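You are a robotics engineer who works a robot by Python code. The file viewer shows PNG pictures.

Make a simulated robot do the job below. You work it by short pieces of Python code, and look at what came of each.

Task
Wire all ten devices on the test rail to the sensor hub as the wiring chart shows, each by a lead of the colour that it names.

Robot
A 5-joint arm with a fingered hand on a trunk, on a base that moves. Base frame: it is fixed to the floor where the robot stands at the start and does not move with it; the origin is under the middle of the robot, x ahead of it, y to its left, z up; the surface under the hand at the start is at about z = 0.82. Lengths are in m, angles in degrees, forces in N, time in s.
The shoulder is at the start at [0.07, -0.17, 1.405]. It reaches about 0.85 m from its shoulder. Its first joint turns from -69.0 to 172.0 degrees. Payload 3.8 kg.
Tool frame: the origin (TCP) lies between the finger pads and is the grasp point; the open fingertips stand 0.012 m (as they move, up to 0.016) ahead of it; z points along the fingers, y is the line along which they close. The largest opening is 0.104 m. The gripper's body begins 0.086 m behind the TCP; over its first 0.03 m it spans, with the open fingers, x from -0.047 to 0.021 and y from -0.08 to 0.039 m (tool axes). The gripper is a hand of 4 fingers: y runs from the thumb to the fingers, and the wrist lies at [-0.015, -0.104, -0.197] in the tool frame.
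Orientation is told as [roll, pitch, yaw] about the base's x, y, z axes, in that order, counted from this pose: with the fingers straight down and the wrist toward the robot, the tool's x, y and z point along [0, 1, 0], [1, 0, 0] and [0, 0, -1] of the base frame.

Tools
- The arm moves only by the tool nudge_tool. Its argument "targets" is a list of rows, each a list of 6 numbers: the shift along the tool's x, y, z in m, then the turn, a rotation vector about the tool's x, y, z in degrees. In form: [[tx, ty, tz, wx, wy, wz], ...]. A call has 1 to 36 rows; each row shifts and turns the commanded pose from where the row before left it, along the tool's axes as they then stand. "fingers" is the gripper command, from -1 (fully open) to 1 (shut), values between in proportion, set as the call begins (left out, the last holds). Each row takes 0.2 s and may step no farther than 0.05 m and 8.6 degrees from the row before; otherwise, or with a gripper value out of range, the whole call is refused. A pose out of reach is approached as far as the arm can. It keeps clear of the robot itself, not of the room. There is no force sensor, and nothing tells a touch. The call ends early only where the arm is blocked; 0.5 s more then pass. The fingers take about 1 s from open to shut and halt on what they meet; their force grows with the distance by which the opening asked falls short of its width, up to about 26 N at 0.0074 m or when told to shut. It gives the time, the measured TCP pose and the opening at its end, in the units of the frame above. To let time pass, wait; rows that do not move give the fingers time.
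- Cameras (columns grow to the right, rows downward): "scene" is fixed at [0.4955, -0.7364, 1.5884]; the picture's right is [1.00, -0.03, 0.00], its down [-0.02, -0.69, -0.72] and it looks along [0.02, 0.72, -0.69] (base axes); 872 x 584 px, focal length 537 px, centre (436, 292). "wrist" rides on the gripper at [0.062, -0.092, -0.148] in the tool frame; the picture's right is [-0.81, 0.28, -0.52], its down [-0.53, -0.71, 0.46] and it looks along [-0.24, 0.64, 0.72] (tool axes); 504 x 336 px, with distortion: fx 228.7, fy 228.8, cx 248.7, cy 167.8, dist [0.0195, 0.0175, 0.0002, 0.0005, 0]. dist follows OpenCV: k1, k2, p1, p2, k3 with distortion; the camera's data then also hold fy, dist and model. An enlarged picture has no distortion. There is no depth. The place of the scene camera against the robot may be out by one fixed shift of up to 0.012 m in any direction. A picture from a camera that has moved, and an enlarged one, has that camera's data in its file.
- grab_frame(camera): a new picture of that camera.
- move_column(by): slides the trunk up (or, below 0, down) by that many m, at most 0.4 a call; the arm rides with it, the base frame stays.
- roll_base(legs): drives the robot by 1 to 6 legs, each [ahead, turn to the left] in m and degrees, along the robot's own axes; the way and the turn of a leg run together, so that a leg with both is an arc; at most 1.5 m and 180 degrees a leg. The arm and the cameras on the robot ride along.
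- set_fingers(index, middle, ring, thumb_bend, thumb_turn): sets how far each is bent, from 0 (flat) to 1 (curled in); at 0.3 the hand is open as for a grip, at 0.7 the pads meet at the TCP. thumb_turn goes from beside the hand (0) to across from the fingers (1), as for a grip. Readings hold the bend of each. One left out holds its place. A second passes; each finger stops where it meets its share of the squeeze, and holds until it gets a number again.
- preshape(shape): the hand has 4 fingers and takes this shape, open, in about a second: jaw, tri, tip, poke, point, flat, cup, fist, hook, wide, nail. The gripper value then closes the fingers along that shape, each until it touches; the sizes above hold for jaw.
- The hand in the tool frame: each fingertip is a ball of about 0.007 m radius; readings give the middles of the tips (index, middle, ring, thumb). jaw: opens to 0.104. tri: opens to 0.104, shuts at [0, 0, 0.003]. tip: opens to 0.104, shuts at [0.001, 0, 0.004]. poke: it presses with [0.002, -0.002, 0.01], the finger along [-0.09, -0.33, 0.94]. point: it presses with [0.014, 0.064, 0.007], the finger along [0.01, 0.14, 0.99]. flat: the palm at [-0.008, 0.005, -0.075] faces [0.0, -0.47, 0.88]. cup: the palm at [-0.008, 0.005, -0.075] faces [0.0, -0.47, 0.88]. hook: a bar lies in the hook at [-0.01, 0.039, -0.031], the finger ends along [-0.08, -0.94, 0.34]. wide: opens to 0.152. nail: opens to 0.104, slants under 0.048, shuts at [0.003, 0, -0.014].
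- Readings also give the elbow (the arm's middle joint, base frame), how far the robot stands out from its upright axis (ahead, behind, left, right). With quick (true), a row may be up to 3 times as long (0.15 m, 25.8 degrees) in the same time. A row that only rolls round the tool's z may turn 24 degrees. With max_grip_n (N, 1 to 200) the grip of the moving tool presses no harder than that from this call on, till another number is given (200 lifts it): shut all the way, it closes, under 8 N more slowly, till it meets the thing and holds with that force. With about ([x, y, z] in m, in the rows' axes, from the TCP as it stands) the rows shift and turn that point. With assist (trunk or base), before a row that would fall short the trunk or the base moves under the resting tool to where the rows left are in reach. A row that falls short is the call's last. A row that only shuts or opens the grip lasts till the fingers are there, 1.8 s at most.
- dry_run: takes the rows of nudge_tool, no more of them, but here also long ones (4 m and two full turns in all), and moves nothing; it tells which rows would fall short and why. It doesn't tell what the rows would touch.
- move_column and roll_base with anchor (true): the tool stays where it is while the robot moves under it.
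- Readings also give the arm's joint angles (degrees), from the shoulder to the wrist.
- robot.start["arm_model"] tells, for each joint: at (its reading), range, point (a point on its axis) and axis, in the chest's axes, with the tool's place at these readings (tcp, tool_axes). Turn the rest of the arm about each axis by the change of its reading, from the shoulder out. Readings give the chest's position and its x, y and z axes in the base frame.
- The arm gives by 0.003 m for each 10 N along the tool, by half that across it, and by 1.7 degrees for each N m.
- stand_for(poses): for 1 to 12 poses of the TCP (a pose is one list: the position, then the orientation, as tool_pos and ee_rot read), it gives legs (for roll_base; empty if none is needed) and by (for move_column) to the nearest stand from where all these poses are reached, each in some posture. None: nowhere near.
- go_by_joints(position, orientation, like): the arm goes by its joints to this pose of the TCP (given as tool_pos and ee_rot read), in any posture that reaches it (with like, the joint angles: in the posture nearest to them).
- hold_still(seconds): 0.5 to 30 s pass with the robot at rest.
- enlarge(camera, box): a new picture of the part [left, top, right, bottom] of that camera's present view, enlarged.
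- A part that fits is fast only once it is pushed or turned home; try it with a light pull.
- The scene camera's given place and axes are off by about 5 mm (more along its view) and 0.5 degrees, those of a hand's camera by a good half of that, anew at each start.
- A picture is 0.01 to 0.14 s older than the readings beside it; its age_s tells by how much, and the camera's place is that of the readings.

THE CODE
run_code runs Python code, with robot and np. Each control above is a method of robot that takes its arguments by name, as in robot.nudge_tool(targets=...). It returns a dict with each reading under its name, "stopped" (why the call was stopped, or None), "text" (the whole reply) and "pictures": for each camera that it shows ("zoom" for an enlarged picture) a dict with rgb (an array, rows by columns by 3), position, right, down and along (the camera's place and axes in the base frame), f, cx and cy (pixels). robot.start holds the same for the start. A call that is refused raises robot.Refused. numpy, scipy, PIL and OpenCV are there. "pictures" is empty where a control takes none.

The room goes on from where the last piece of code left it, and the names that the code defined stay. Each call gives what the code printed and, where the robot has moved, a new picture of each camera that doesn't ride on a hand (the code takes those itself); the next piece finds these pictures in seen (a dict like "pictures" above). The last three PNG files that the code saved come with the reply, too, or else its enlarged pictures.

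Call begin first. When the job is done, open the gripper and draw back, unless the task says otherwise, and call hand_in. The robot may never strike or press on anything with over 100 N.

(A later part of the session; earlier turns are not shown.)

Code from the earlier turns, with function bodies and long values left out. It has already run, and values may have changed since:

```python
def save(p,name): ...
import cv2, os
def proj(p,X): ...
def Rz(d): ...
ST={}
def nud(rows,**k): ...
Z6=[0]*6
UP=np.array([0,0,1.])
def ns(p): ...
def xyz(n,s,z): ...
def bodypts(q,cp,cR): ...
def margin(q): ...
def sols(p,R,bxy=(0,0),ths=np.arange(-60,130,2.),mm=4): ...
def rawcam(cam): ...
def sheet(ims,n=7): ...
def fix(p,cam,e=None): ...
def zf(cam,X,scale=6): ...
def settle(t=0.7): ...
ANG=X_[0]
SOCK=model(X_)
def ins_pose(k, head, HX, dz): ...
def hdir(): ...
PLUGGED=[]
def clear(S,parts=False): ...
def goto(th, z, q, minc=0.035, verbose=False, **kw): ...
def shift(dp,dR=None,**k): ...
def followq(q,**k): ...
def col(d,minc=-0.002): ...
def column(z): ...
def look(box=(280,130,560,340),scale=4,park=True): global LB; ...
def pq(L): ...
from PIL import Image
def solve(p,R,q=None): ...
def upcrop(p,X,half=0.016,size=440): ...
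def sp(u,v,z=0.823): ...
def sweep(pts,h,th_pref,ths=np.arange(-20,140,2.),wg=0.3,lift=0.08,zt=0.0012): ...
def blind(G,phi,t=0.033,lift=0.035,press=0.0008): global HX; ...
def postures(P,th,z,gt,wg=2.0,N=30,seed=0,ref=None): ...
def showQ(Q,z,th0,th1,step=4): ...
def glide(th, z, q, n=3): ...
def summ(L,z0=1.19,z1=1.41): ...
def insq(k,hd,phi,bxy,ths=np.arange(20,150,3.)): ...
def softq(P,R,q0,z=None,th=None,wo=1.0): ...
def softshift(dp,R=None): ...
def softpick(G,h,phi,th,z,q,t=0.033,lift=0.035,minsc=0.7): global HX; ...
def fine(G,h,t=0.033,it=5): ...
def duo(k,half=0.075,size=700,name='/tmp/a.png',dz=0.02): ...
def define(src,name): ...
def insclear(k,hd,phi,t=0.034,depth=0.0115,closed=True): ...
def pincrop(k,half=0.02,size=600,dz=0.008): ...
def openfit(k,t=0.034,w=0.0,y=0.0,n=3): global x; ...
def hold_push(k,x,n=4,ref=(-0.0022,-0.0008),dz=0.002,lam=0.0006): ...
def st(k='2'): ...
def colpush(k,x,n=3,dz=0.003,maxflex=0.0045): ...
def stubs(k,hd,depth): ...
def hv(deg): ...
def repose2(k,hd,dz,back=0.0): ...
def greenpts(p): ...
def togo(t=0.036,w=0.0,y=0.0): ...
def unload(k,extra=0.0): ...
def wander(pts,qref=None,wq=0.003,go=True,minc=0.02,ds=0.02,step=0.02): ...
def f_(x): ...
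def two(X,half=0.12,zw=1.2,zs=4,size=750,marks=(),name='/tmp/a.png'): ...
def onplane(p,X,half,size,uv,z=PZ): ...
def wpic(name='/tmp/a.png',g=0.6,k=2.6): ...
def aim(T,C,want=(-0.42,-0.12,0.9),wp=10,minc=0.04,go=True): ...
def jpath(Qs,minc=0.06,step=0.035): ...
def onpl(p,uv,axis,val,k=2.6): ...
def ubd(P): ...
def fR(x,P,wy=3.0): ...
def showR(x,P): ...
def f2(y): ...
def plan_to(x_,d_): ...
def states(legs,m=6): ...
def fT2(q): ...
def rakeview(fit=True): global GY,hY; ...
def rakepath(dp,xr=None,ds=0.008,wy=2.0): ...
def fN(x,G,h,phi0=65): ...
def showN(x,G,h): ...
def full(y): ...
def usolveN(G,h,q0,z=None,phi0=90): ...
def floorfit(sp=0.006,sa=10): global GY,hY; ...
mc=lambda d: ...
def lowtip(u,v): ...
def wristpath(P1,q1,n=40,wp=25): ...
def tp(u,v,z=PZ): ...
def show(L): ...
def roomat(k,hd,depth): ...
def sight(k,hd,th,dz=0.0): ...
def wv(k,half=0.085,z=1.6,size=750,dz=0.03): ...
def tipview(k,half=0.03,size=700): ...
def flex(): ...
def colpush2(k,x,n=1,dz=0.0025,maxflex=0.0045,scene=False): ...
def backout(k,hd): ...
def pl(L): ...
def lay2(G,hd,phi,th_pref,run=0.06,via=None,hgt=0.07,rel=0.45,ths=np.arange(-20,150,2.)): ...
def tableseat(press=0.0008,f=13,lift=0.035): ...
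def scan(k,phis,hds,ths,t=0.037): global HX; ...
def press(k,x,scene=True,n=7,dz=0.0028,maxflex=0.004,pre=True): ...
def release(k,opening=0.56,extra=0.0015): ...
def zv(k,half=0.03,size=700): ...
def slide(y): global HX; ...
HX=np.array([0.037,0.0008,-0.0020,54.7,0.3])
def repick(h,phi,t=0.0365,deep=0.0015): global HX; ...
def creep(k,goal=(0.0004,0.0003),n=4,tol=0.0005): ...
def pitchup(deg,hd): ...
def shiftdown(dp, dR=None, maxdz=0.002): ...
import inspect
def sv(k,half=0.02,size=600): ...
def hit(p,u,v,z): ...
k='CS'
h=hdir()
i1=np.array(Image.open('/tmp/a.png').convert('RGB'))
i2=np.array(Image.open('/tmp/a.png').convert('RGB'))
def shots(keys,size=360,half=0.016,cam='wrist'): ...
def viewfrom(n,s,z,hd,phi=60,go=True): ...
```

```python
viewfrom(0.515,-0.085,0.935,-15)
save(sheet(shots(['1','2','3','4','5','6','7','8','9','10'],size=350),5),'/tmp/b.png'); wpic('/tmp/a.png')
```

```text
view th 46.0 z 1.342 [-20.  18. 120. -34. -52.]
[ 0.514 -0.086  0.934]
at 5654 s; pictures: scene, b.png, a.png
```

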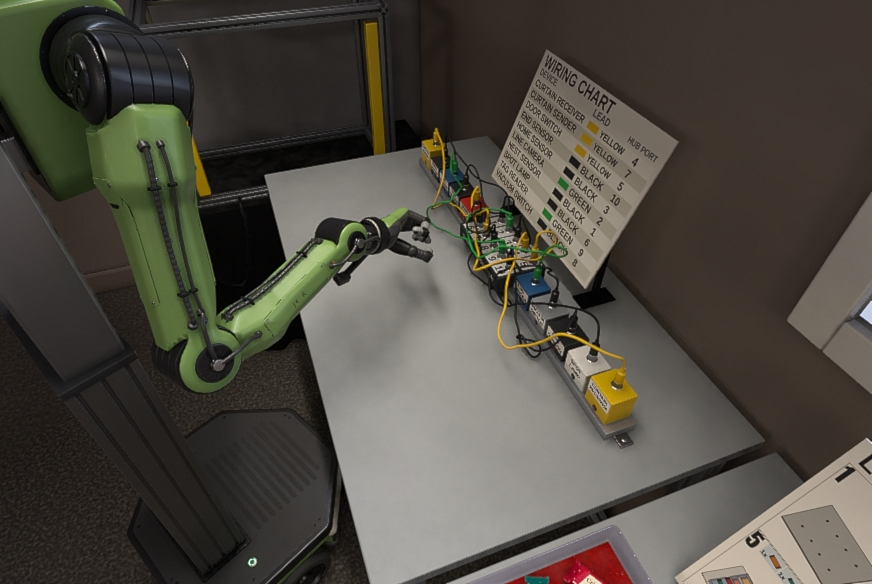

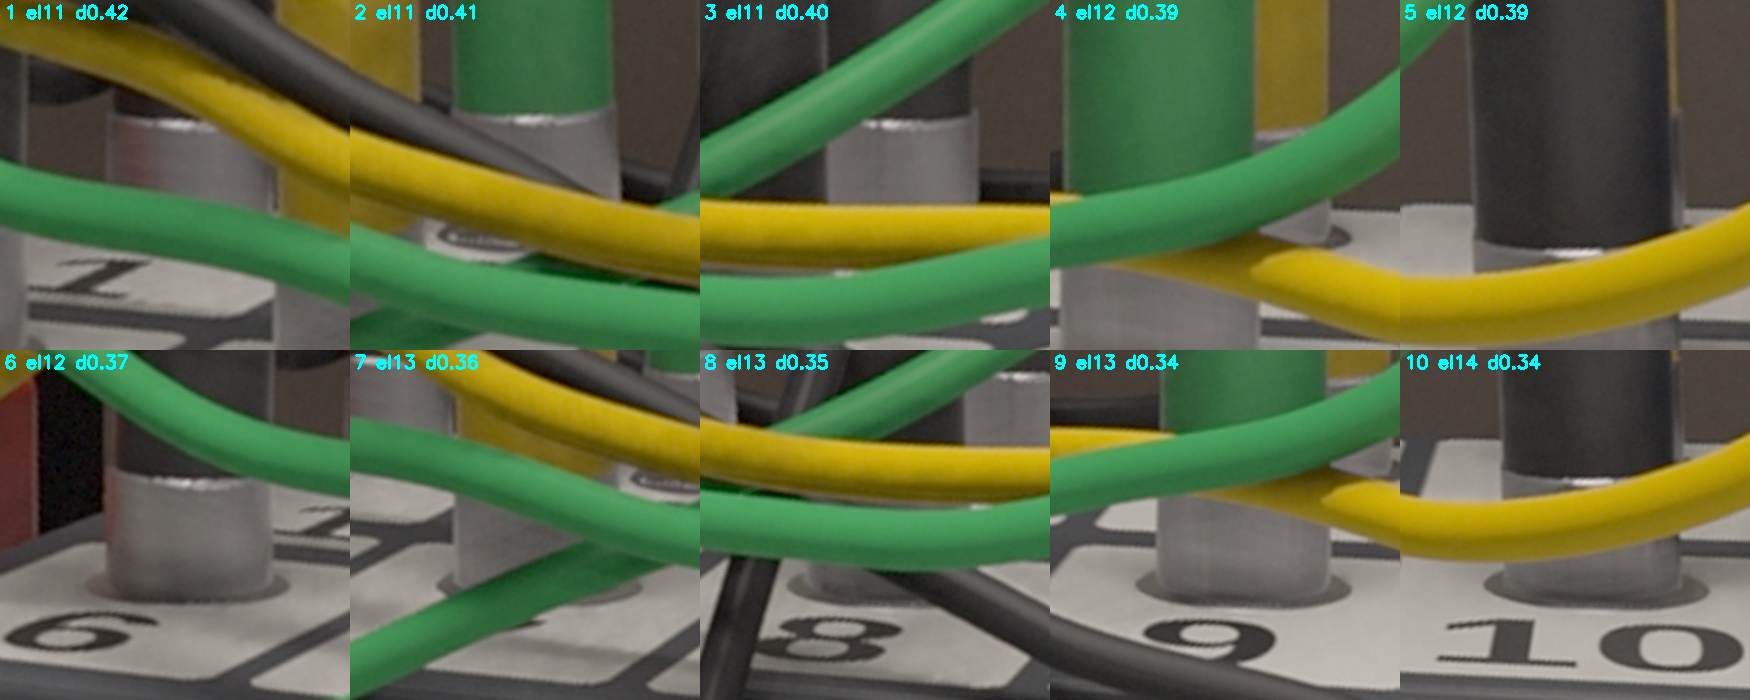

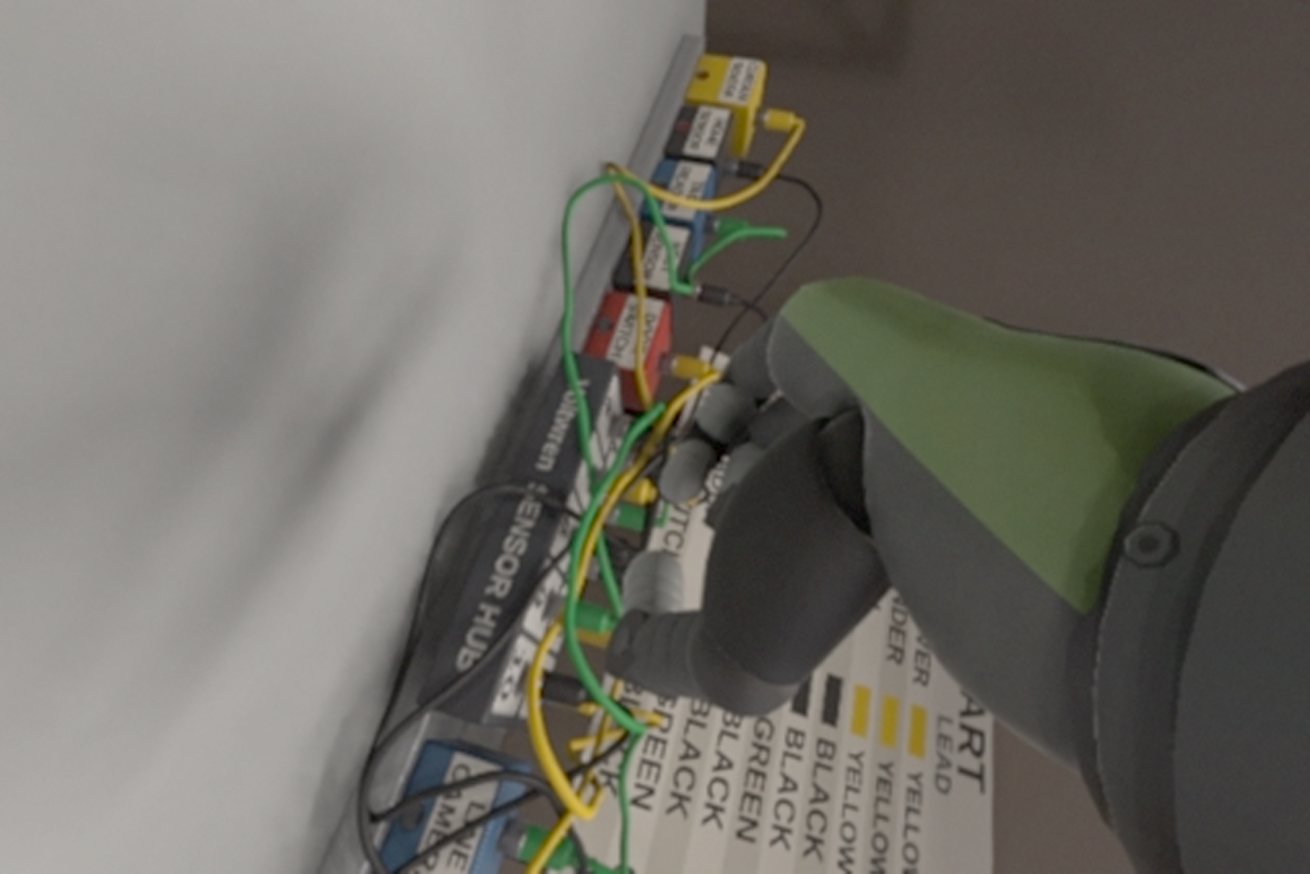

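```python
print(np.round(clear(bodypts(ST['q'],ST['cp']+[0,0,-0.028],ST['cR'])).min(),3))
S=bodypts(ST['q'],ST['cp'],ST['cR']); c=clear(S); i=np.argmin(c); print(c[i],np.round(ns(S[i,:3]),3),S[i,3])
dzv=-min(0.028,c.min()-0.012); col(dzv); settle(0.6); print(dzv,flex())
save(sheet(shots(['1','2','3','4','5','6','7','8','9','10'],size=350),5),'/tmp/b.png')
```

```text
0.084
0.11234623554510659 [ 0.504 -0.066  0.939] 0.007
-0.028 0.00012071170013781413
at 5656 s; pictures: scene, b.png
```

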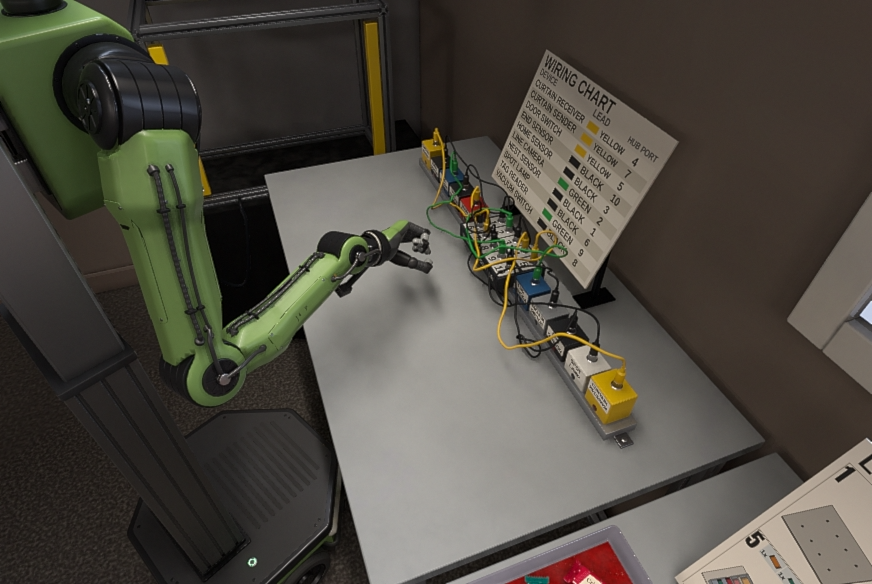

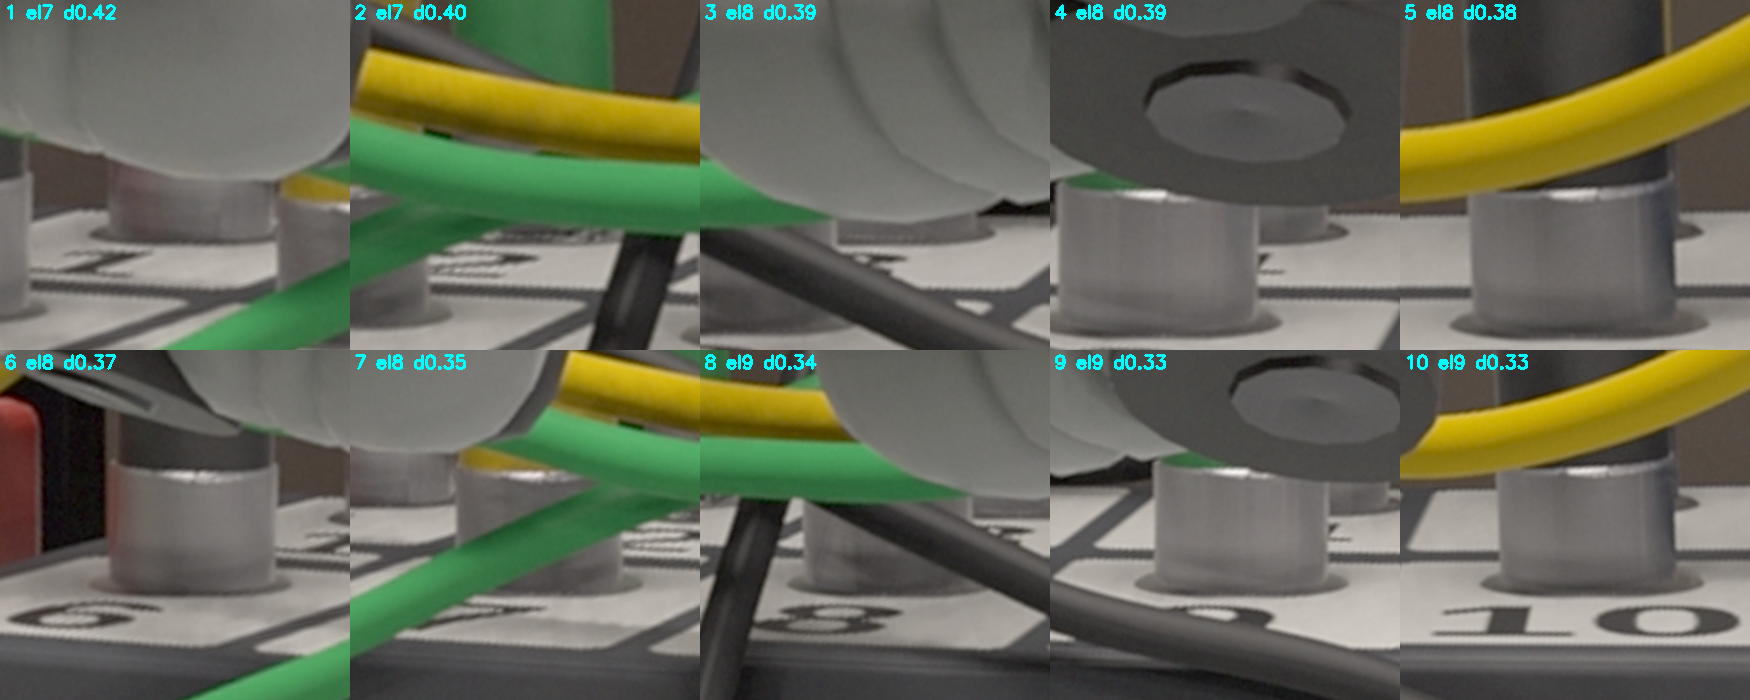

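```python
nud([Z6]*5,fingers=-0.6); settle(0.5)
a=shots(['2','3','4'],size=560,half=0.014)
col(-0.018); settle(0.6)
b=shots(['2','3','4'],size=560,half=0.014)
save(sheet(a+b,3),'/tmp/b.png'); print(np.round(ns(ST['p']),3),flex())
```

```text
[ 0.514 -0.086  0.888] 9.213157703483933e-05
at 5660 s; pictures: scene, b.png
```

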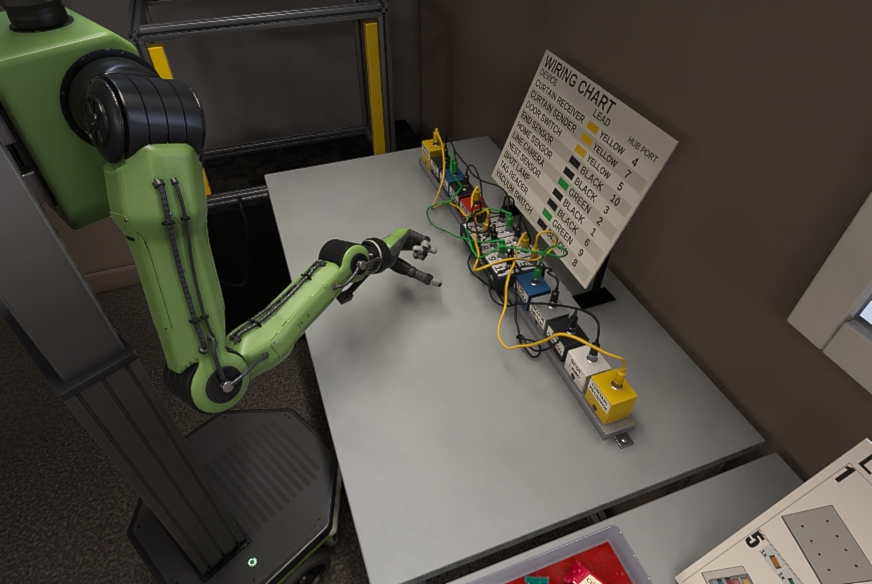

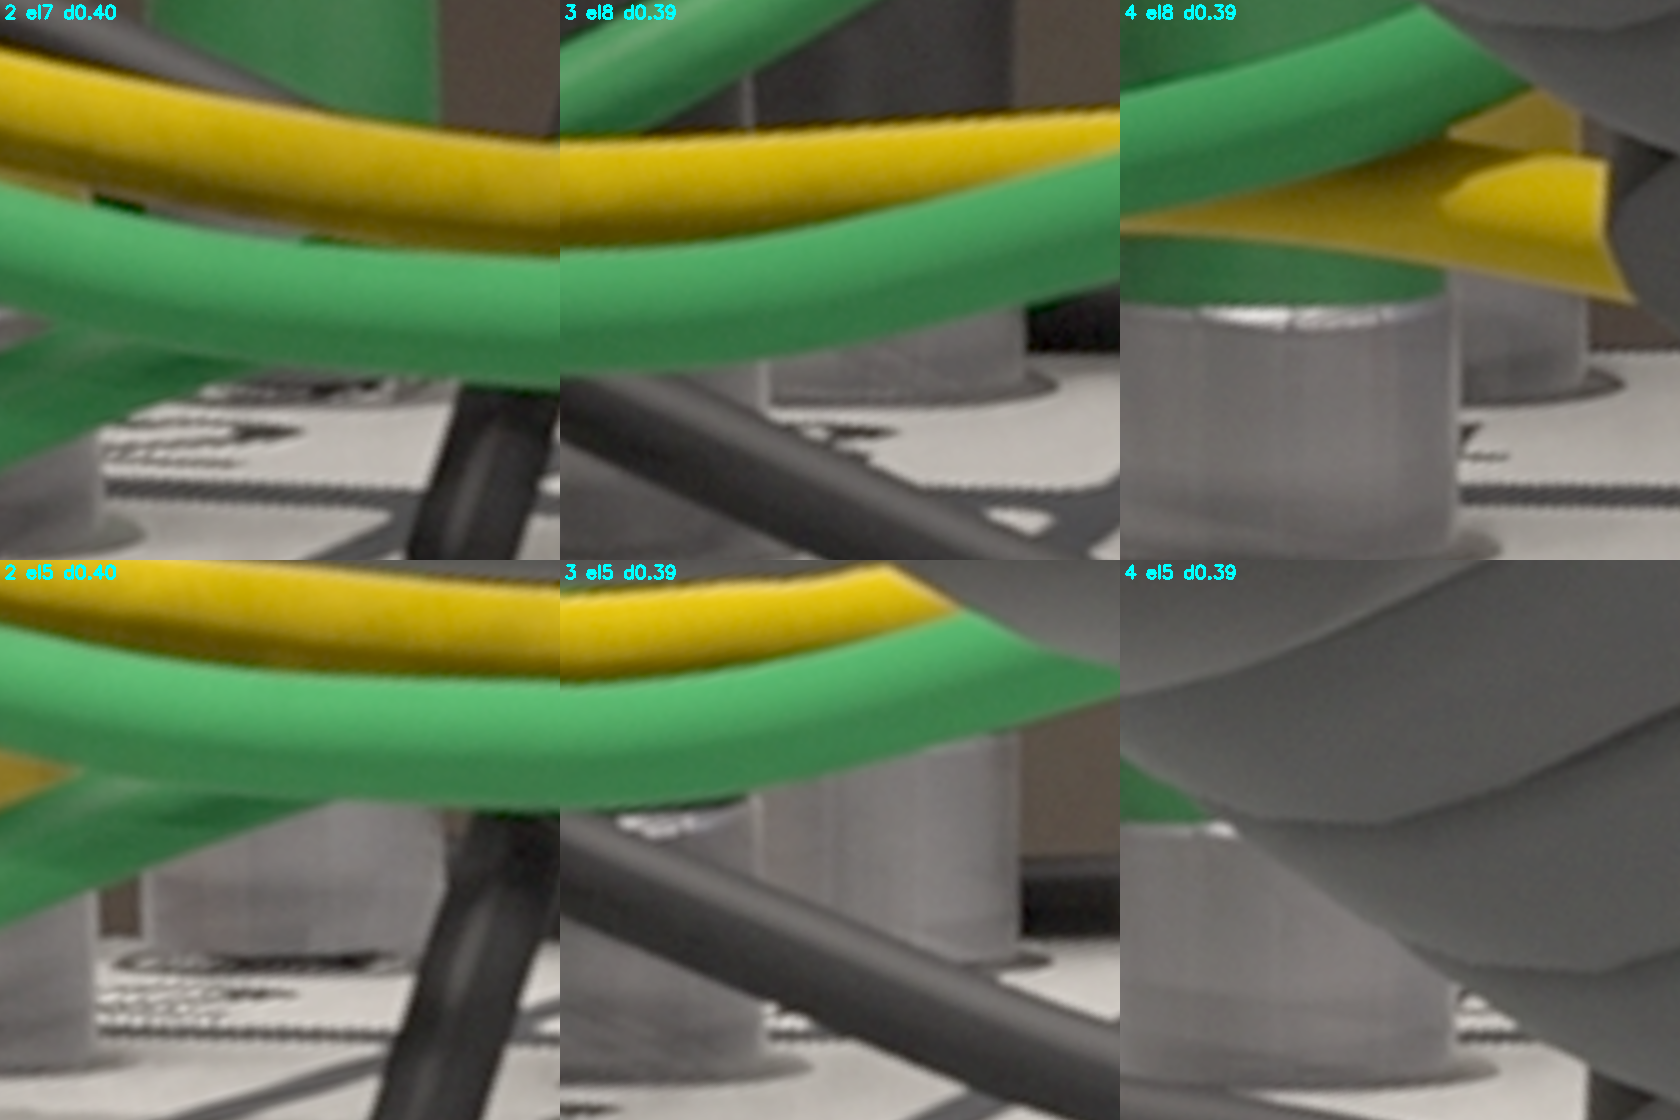

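```python
col(0.05); nud([Z6]*4,fingers=0.62); settle(0.5)
viewfrom(0.485,-0.235,0.935,-15)
a=shots(['4','5','LC','VS','ES'],size=350)
col(-0.025); settle(0.6)
b=shots(['4','5','LC','VS','ES'],size=350)
save(sheet(a+b,5),'/tmp/b.png'); wpic('/tmp/a.png')
```

```text
view th 36.0 z 1.317 [-31.  47. 123. -22. -28.]
[ 0.486 -0.238  0.935]
at 5673 s; pictures: scene, b.png, a.png
```

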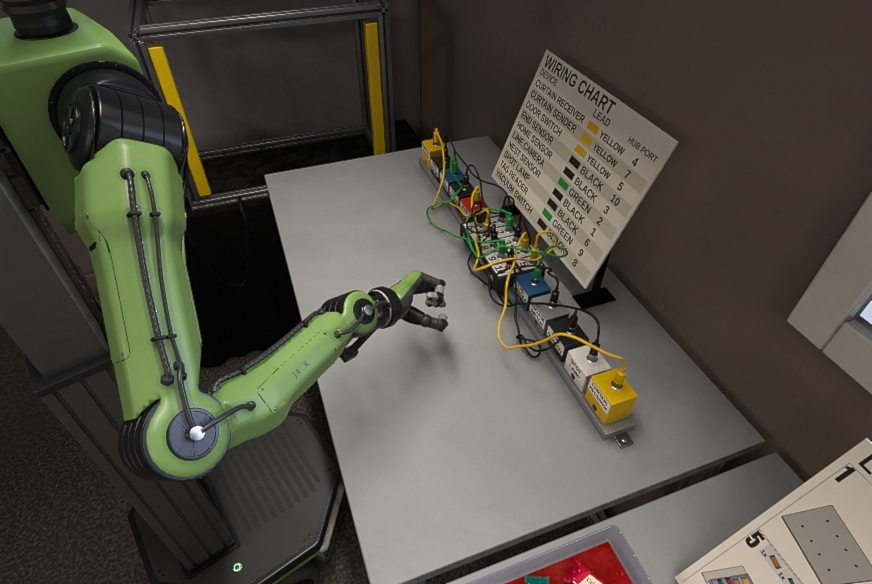

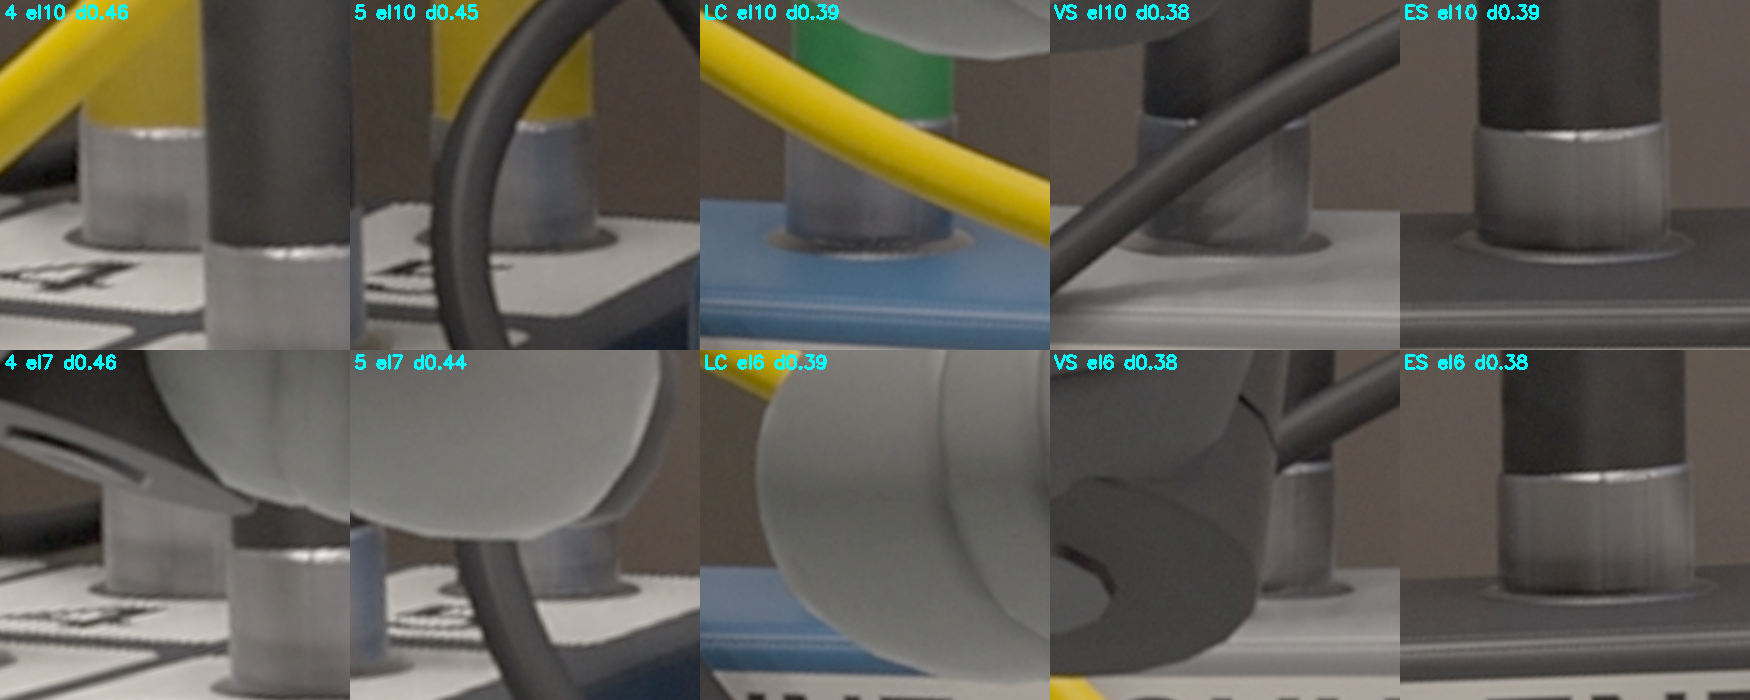

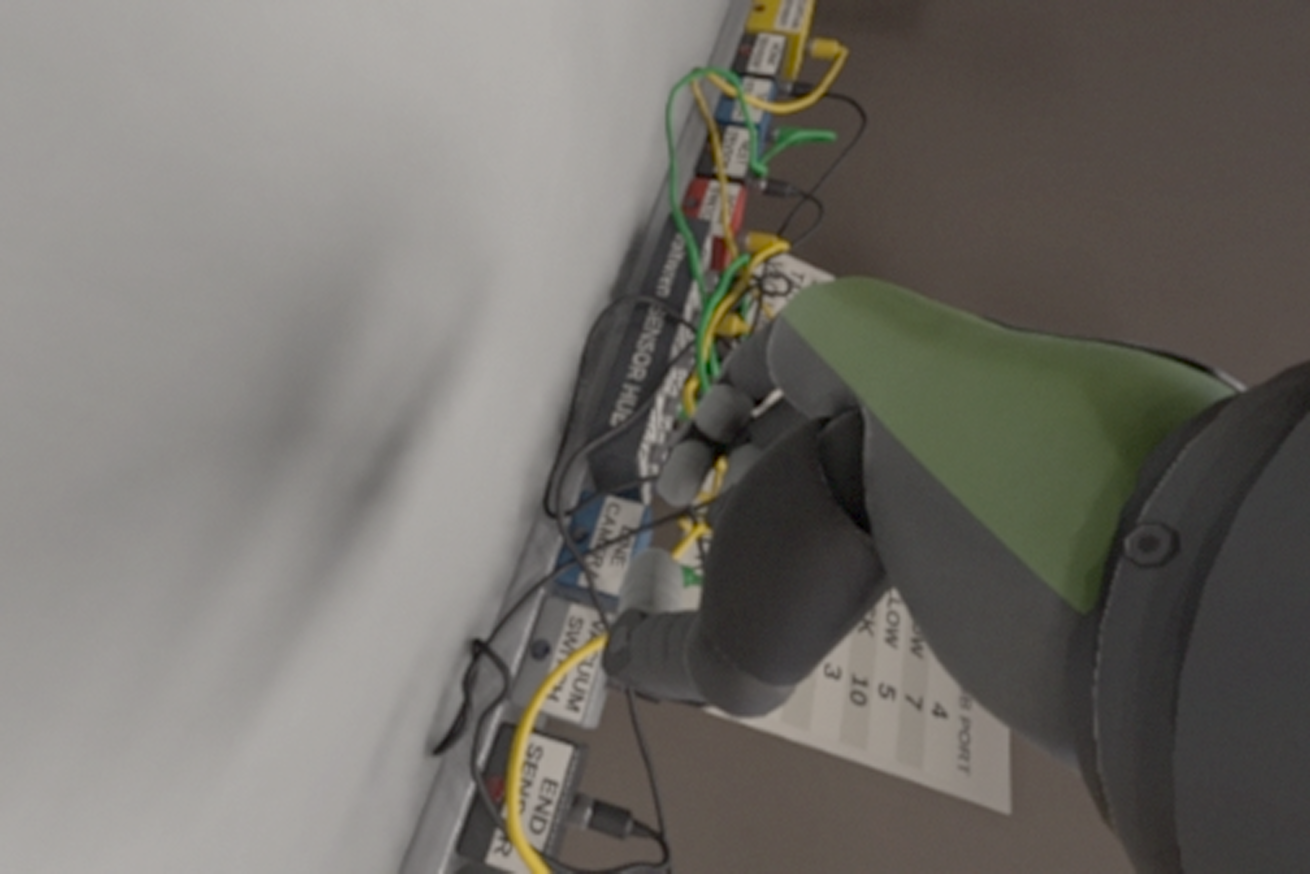

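```python
nud([Z6]*5,fingers=-0.3); settle(0.5)
a=shots(['LC'],size=560,half=0.014); col(0.012); settle(0.5); a+=shots(['LC','VS'],size=560,half=0.014)
nud([Z6]*4,fingers=0.62); settle(0.5)
viewfrom(0.485,-0.42,0.935,-15)
b=shots(['LC','SL','CR'],size=560,half=0.014)
save(sheet(a+b,3),'/tmp/b.png'); wpic('/tmp/a.png')
```

```text
view th 24.0 z 1.299 [-32.  70. 104.   6. -11.]
[ 0.485 -0.421  0.936]
at 5688 s; pictures: scene, b.png, a.png
```

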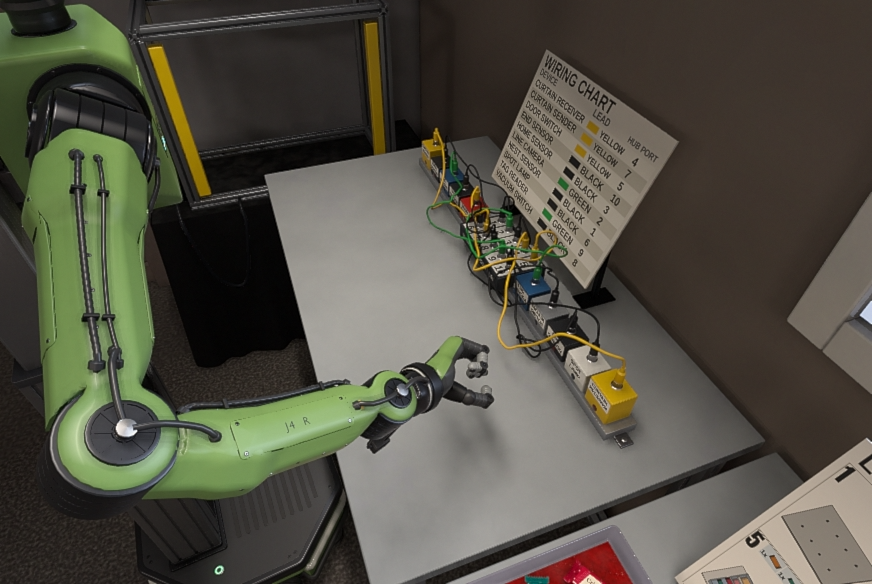

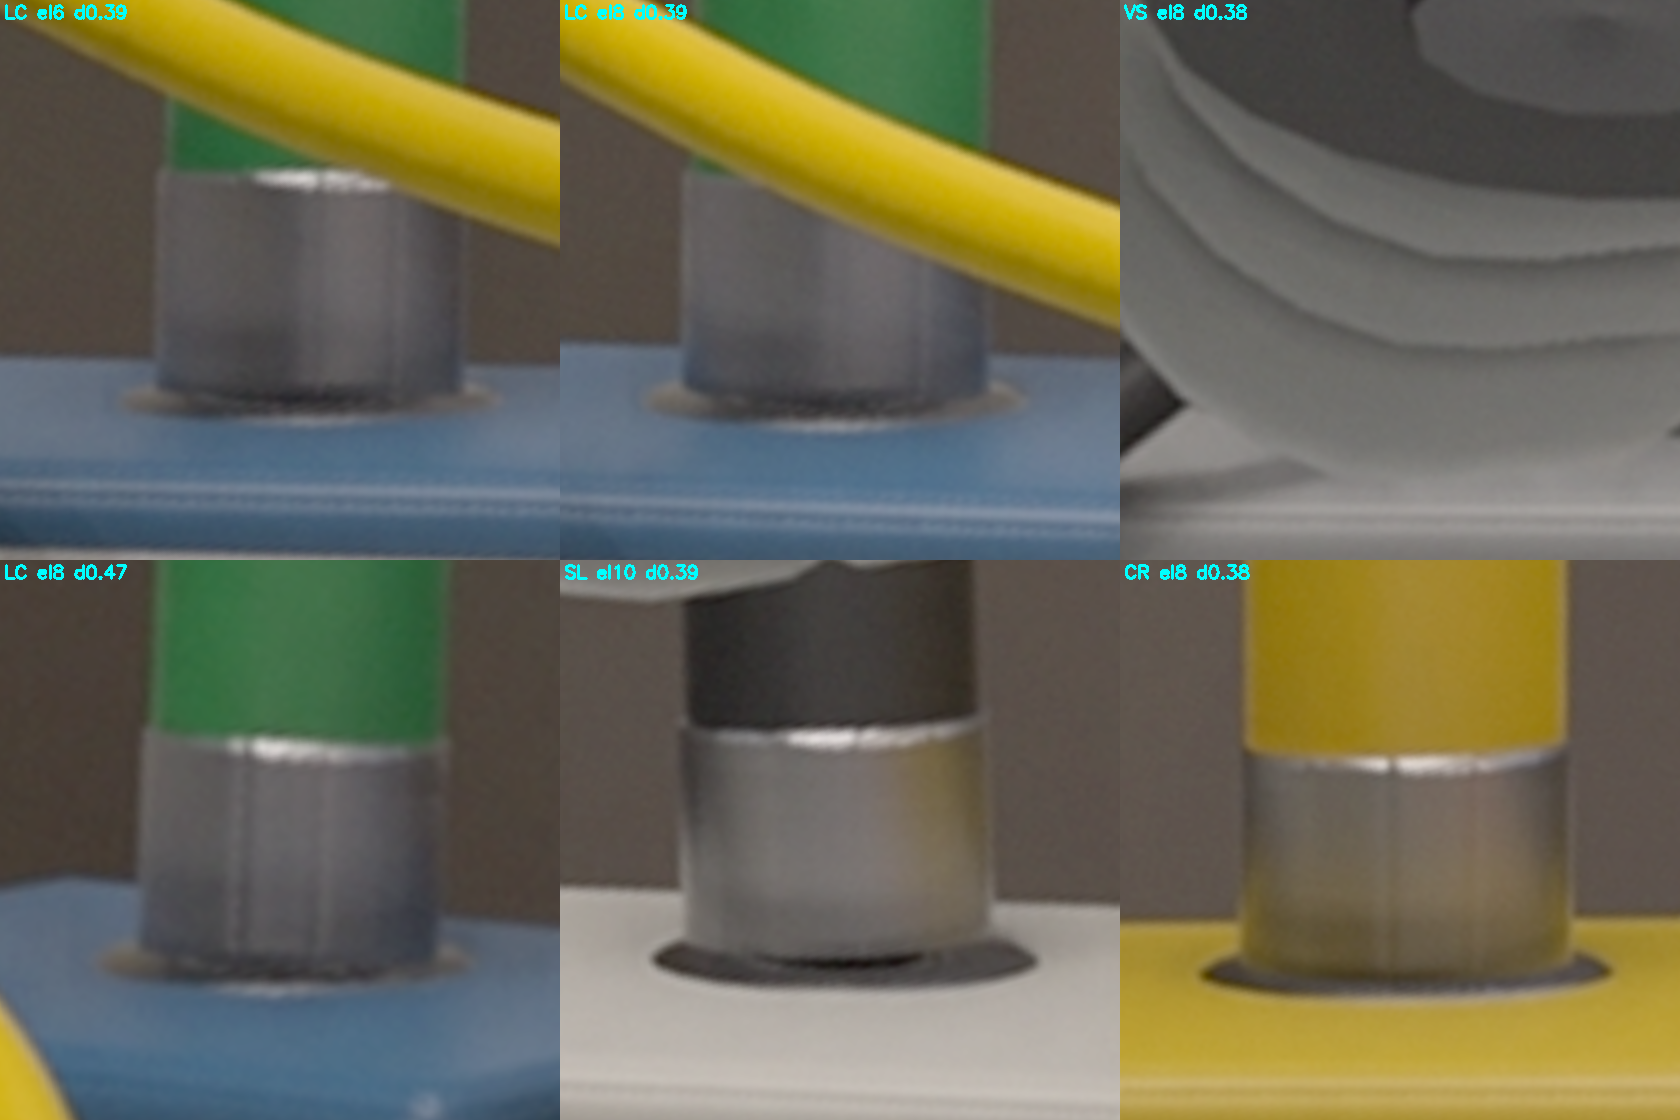

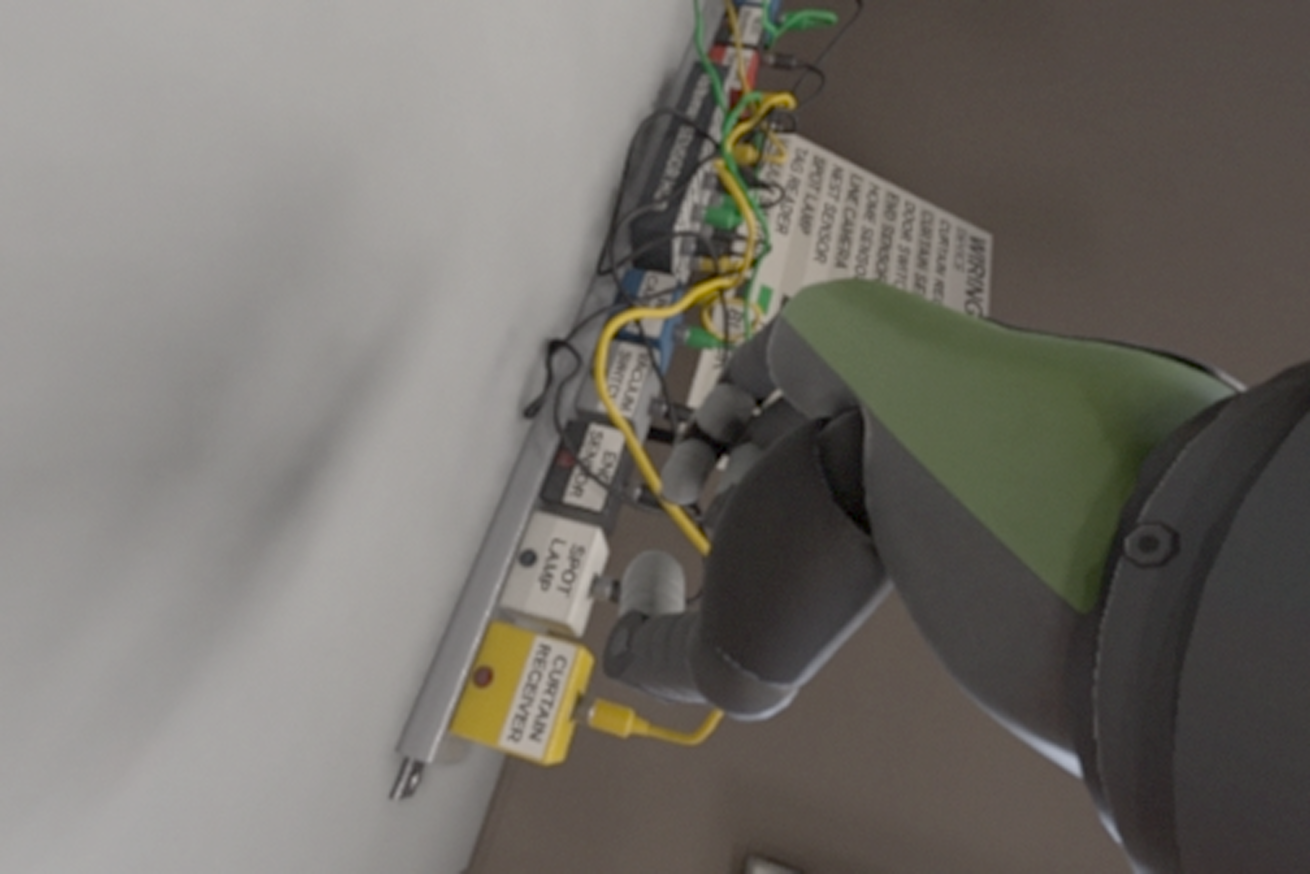

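```python
look((490,280,660,430),7,park=False)
scan('SL',(56,62),(-30,-15,0,15),np.arange(14,70,6.),t=0.036)
```

```text
-30 56 44:z1.23,g1.2,c3,m41,r17 50:z1.35,g1.1,c3,m48,r-1
-30 62 
-15 56 44:z1.22,g1.5,c3,m39,r13 50:z1.30,g1.7,c3,m40,r4 56:z1.36,g2.3,c3,m44,r-2 62:z1.40,g4.4,c3,m28,r-5
-15 62 44:z1.24,g1.4,c5,m43,r2 50:z1.33,g1.7,c5,m46,r-7 56:z1.39,g2.8,c5,m38,r-13
0 56 50:z1.25,g2.0,c3,m37,r5 56:z1.30,g2.5,c3,m37,r0 62:z1.33,g3.8,c3,m30,r-2
0 62 44:z1.19,g1.5,c5,m41,r5 50:z1.26,g2.0,c5,m41,r-2 56:z1.31,g2.8,c5,m40,r-7
15 56 56:z1.21,g2.6,c3,m35,r3 62:z1.24,g4.5,c3,m23,r0
15 62 56:z1.22,g2.8,c3,m35,r-2
at 5688 s; pictures: a.png
```

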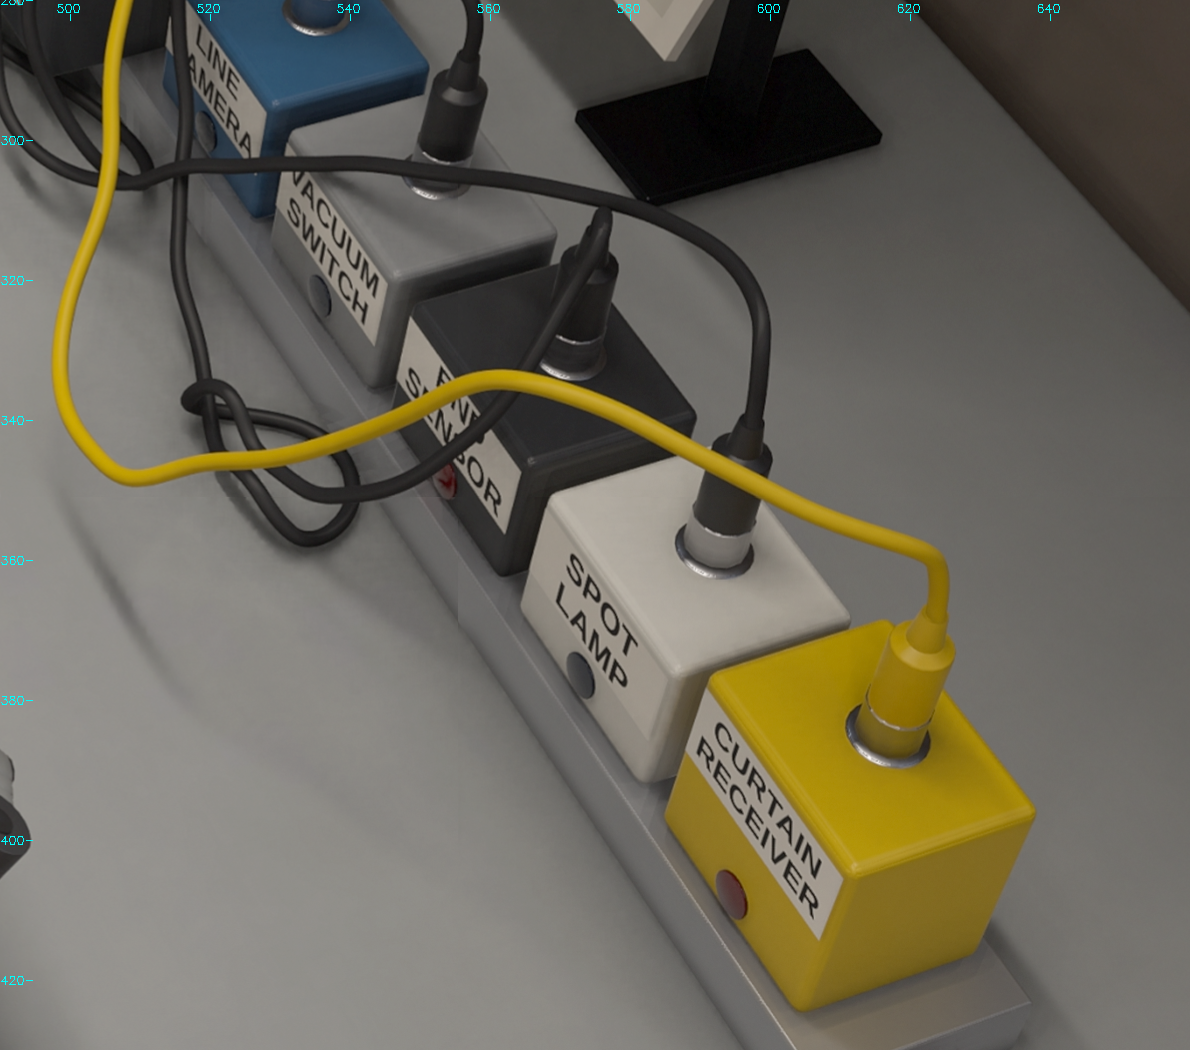

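```python
nud([Z6]*5,fingers=-0.6); settle(0.5); col(0.05); settle(0.6)
W=fix(rawcam('wrist'),'wrist'); S0=fix(rawcam('scene'),'scene')
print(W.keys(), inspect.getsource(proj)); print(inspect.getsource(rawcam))
wpic('/tmp/a.png')
```

```text
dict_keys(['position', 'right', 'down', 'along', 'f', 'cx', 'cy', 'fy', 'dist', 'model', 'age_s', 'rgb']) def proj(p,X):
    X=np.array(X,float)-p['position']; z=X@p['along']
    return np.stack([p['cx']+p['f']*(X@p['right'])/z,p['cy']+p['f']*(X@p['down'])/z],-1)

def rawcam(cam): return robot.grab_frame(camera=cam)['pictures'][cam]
at 5692 s; pictures: scene, a.png
```

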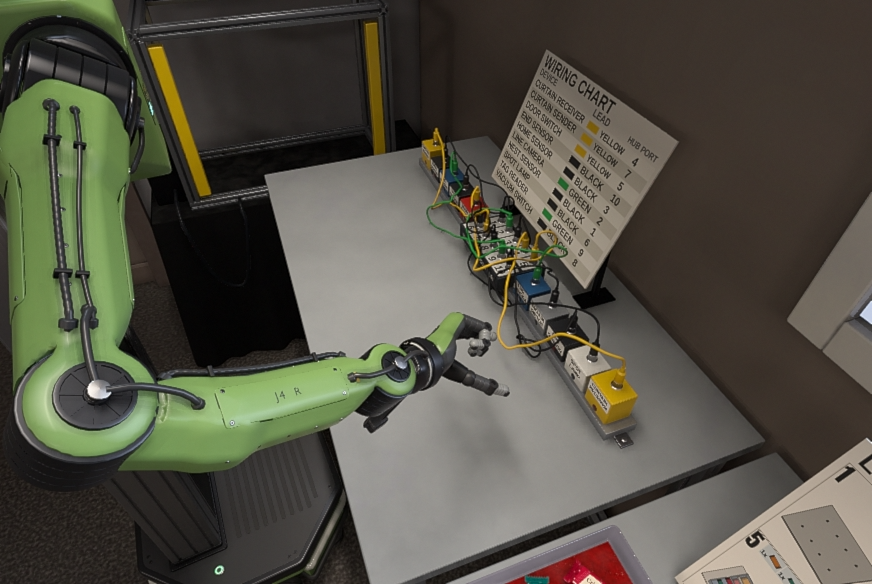

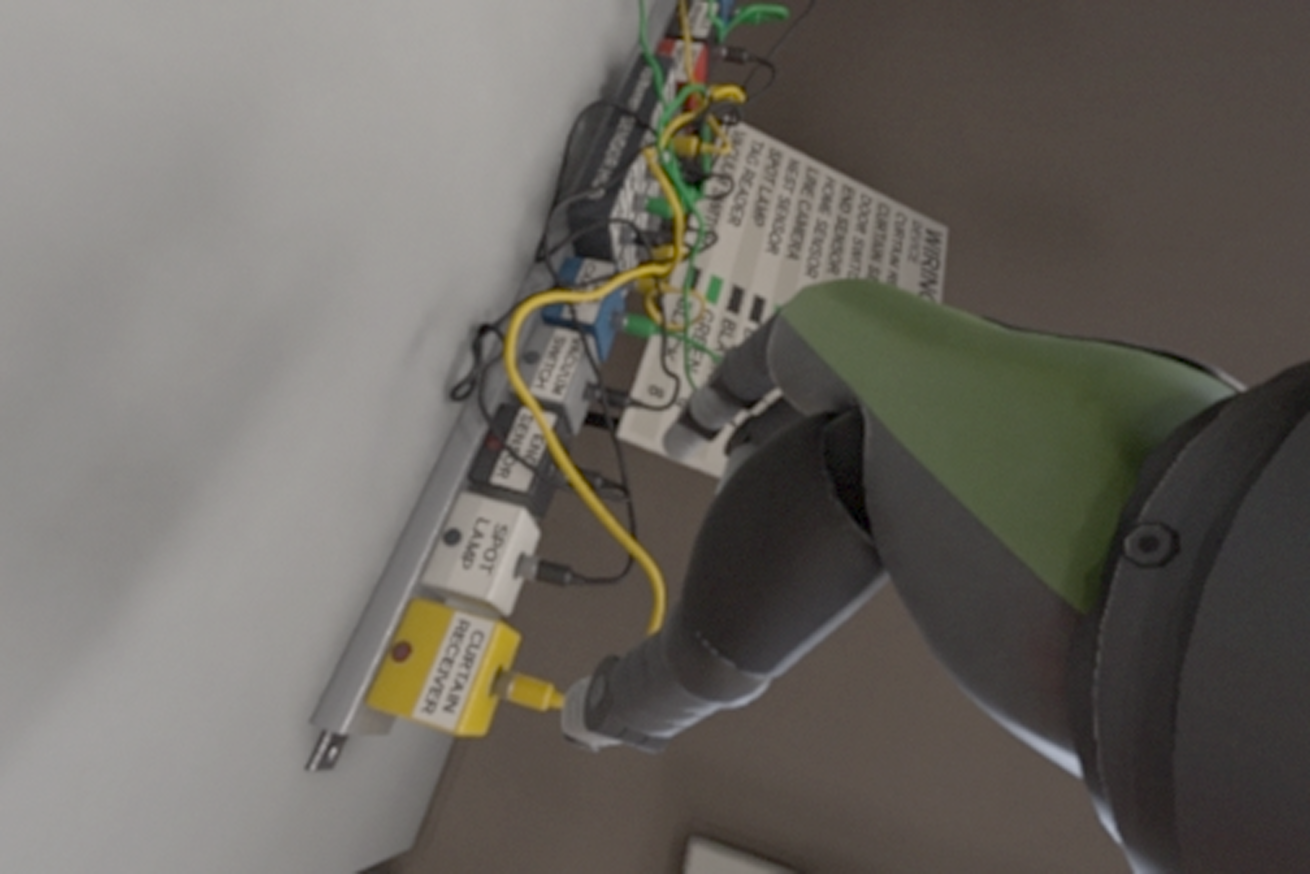

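```python
im=W['rgb'].astype(float); ymask=(im[...,0]>1.5*im[...,2]+15)&(im[...,1]>1.3*im[...,2]+10)&(im[...,0]>im[...,1])
for uv in [(498.5,330),(508,348),(530,344.5),(547,338.5),(561,334),(578,338.5),(598,349),(612,356),(623,359.5)]:
    zs=np.arange(0.83,1.04,0.001); P=np.array([hit(S0,*uv,z) for z in zs]); Q=np.round(proj(W,P)).astype(int); ok=(Q[:,0]>=0)&(Q[:,0]<504)&(Q[:,1]>=0)&(Q[:,1]<336)
    m=np.zeros(len(zs),bool); m[ok]=ymask[Q[ok,1],Q[ok,0]]
    idx=np.where(m)[0]; gs=np.split(idx,np.where(np.diff(idx)>2)[0]+1) if len(idx) else []
    print(uv,[np.round(ns(P[int(g.mean())]),3).tolist() for g in gs])
```

```text
(498.5, 330) [[0.567, -0.278, 0.872]]
(508, 348) [[0.559, -0.331, 0.884], [0.551, -0.345, 0.902]]
(530, 344.5) [[0.578, -0.366, 0.923], [0.561, -0.39, 0.956], [0.56, -0.392, 0.959]]
(547, 338.5) [[0.627, -0.342, 0.894], [0.601, -0.377, 0.941]]
(561, 334) [[0.624, -0.379, 0.945]]
(578, 338.5) [[0.622, -0.422, 0.981]]
(598, 349) []
(612, 356) []
(623, 359.5) []
at 5692 s; pictures: none, as the robot has not moved
```

```python
k='SL'; hd=-12
nud([Z6]*5,fingers=0.55); settle(0.5)
HX=np.array([0.037,0.0,0.0,58.,0.])
p,R=ins_pose(k,hd,HX,-0.0105); p=p-hv(ANG+hd)*0.028+UP*0.014
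L=[(th_,z_,q_,g_) for th_,z_,q_,g_ in sols(p,R,ST['cp'][:2],ths=np.arange(44,60,2.),mm=6) if 1.22<z_<1.36]; pq(L)
th_,z_,q_,g_=min(L,key=lambda o:abs(o[1]-1.29))
col(min(1.48-ST['cp'][2],0.13)); goto(th_,min(z_+0.16,1.48),q_,minc=0.06); q_,z_=solve(p,R,q_)
if np.abs(q_-ST['q']).max()>0.6: followq(q_,minc=0.01)
column(z_+0.05); settle(0.5)
look((490,260,660,430),6,park=False); wpic('/tmp/b.png'); print(np.round(ns(ST['p']),3),flex())
```

```text
th 44 z 1.270 [-26.  75.  76.  18.   4.] m 39 g 1.6
  th 46 z 1.297 [-26.  71.  72.  20.   1.] m 40 g 1.7
  th 48 z 1.322 [-25.  67.  68.  23.  -2.] m 40 g 1.8
  th 50 z 1.345 [-24.  64.  62.  26.  -5.] m 41 g 1.9
[ 0.668 -0.396  0.969] 0.00022321512193107745
at 5705 s; pictures: scene, a.png, b.png
```

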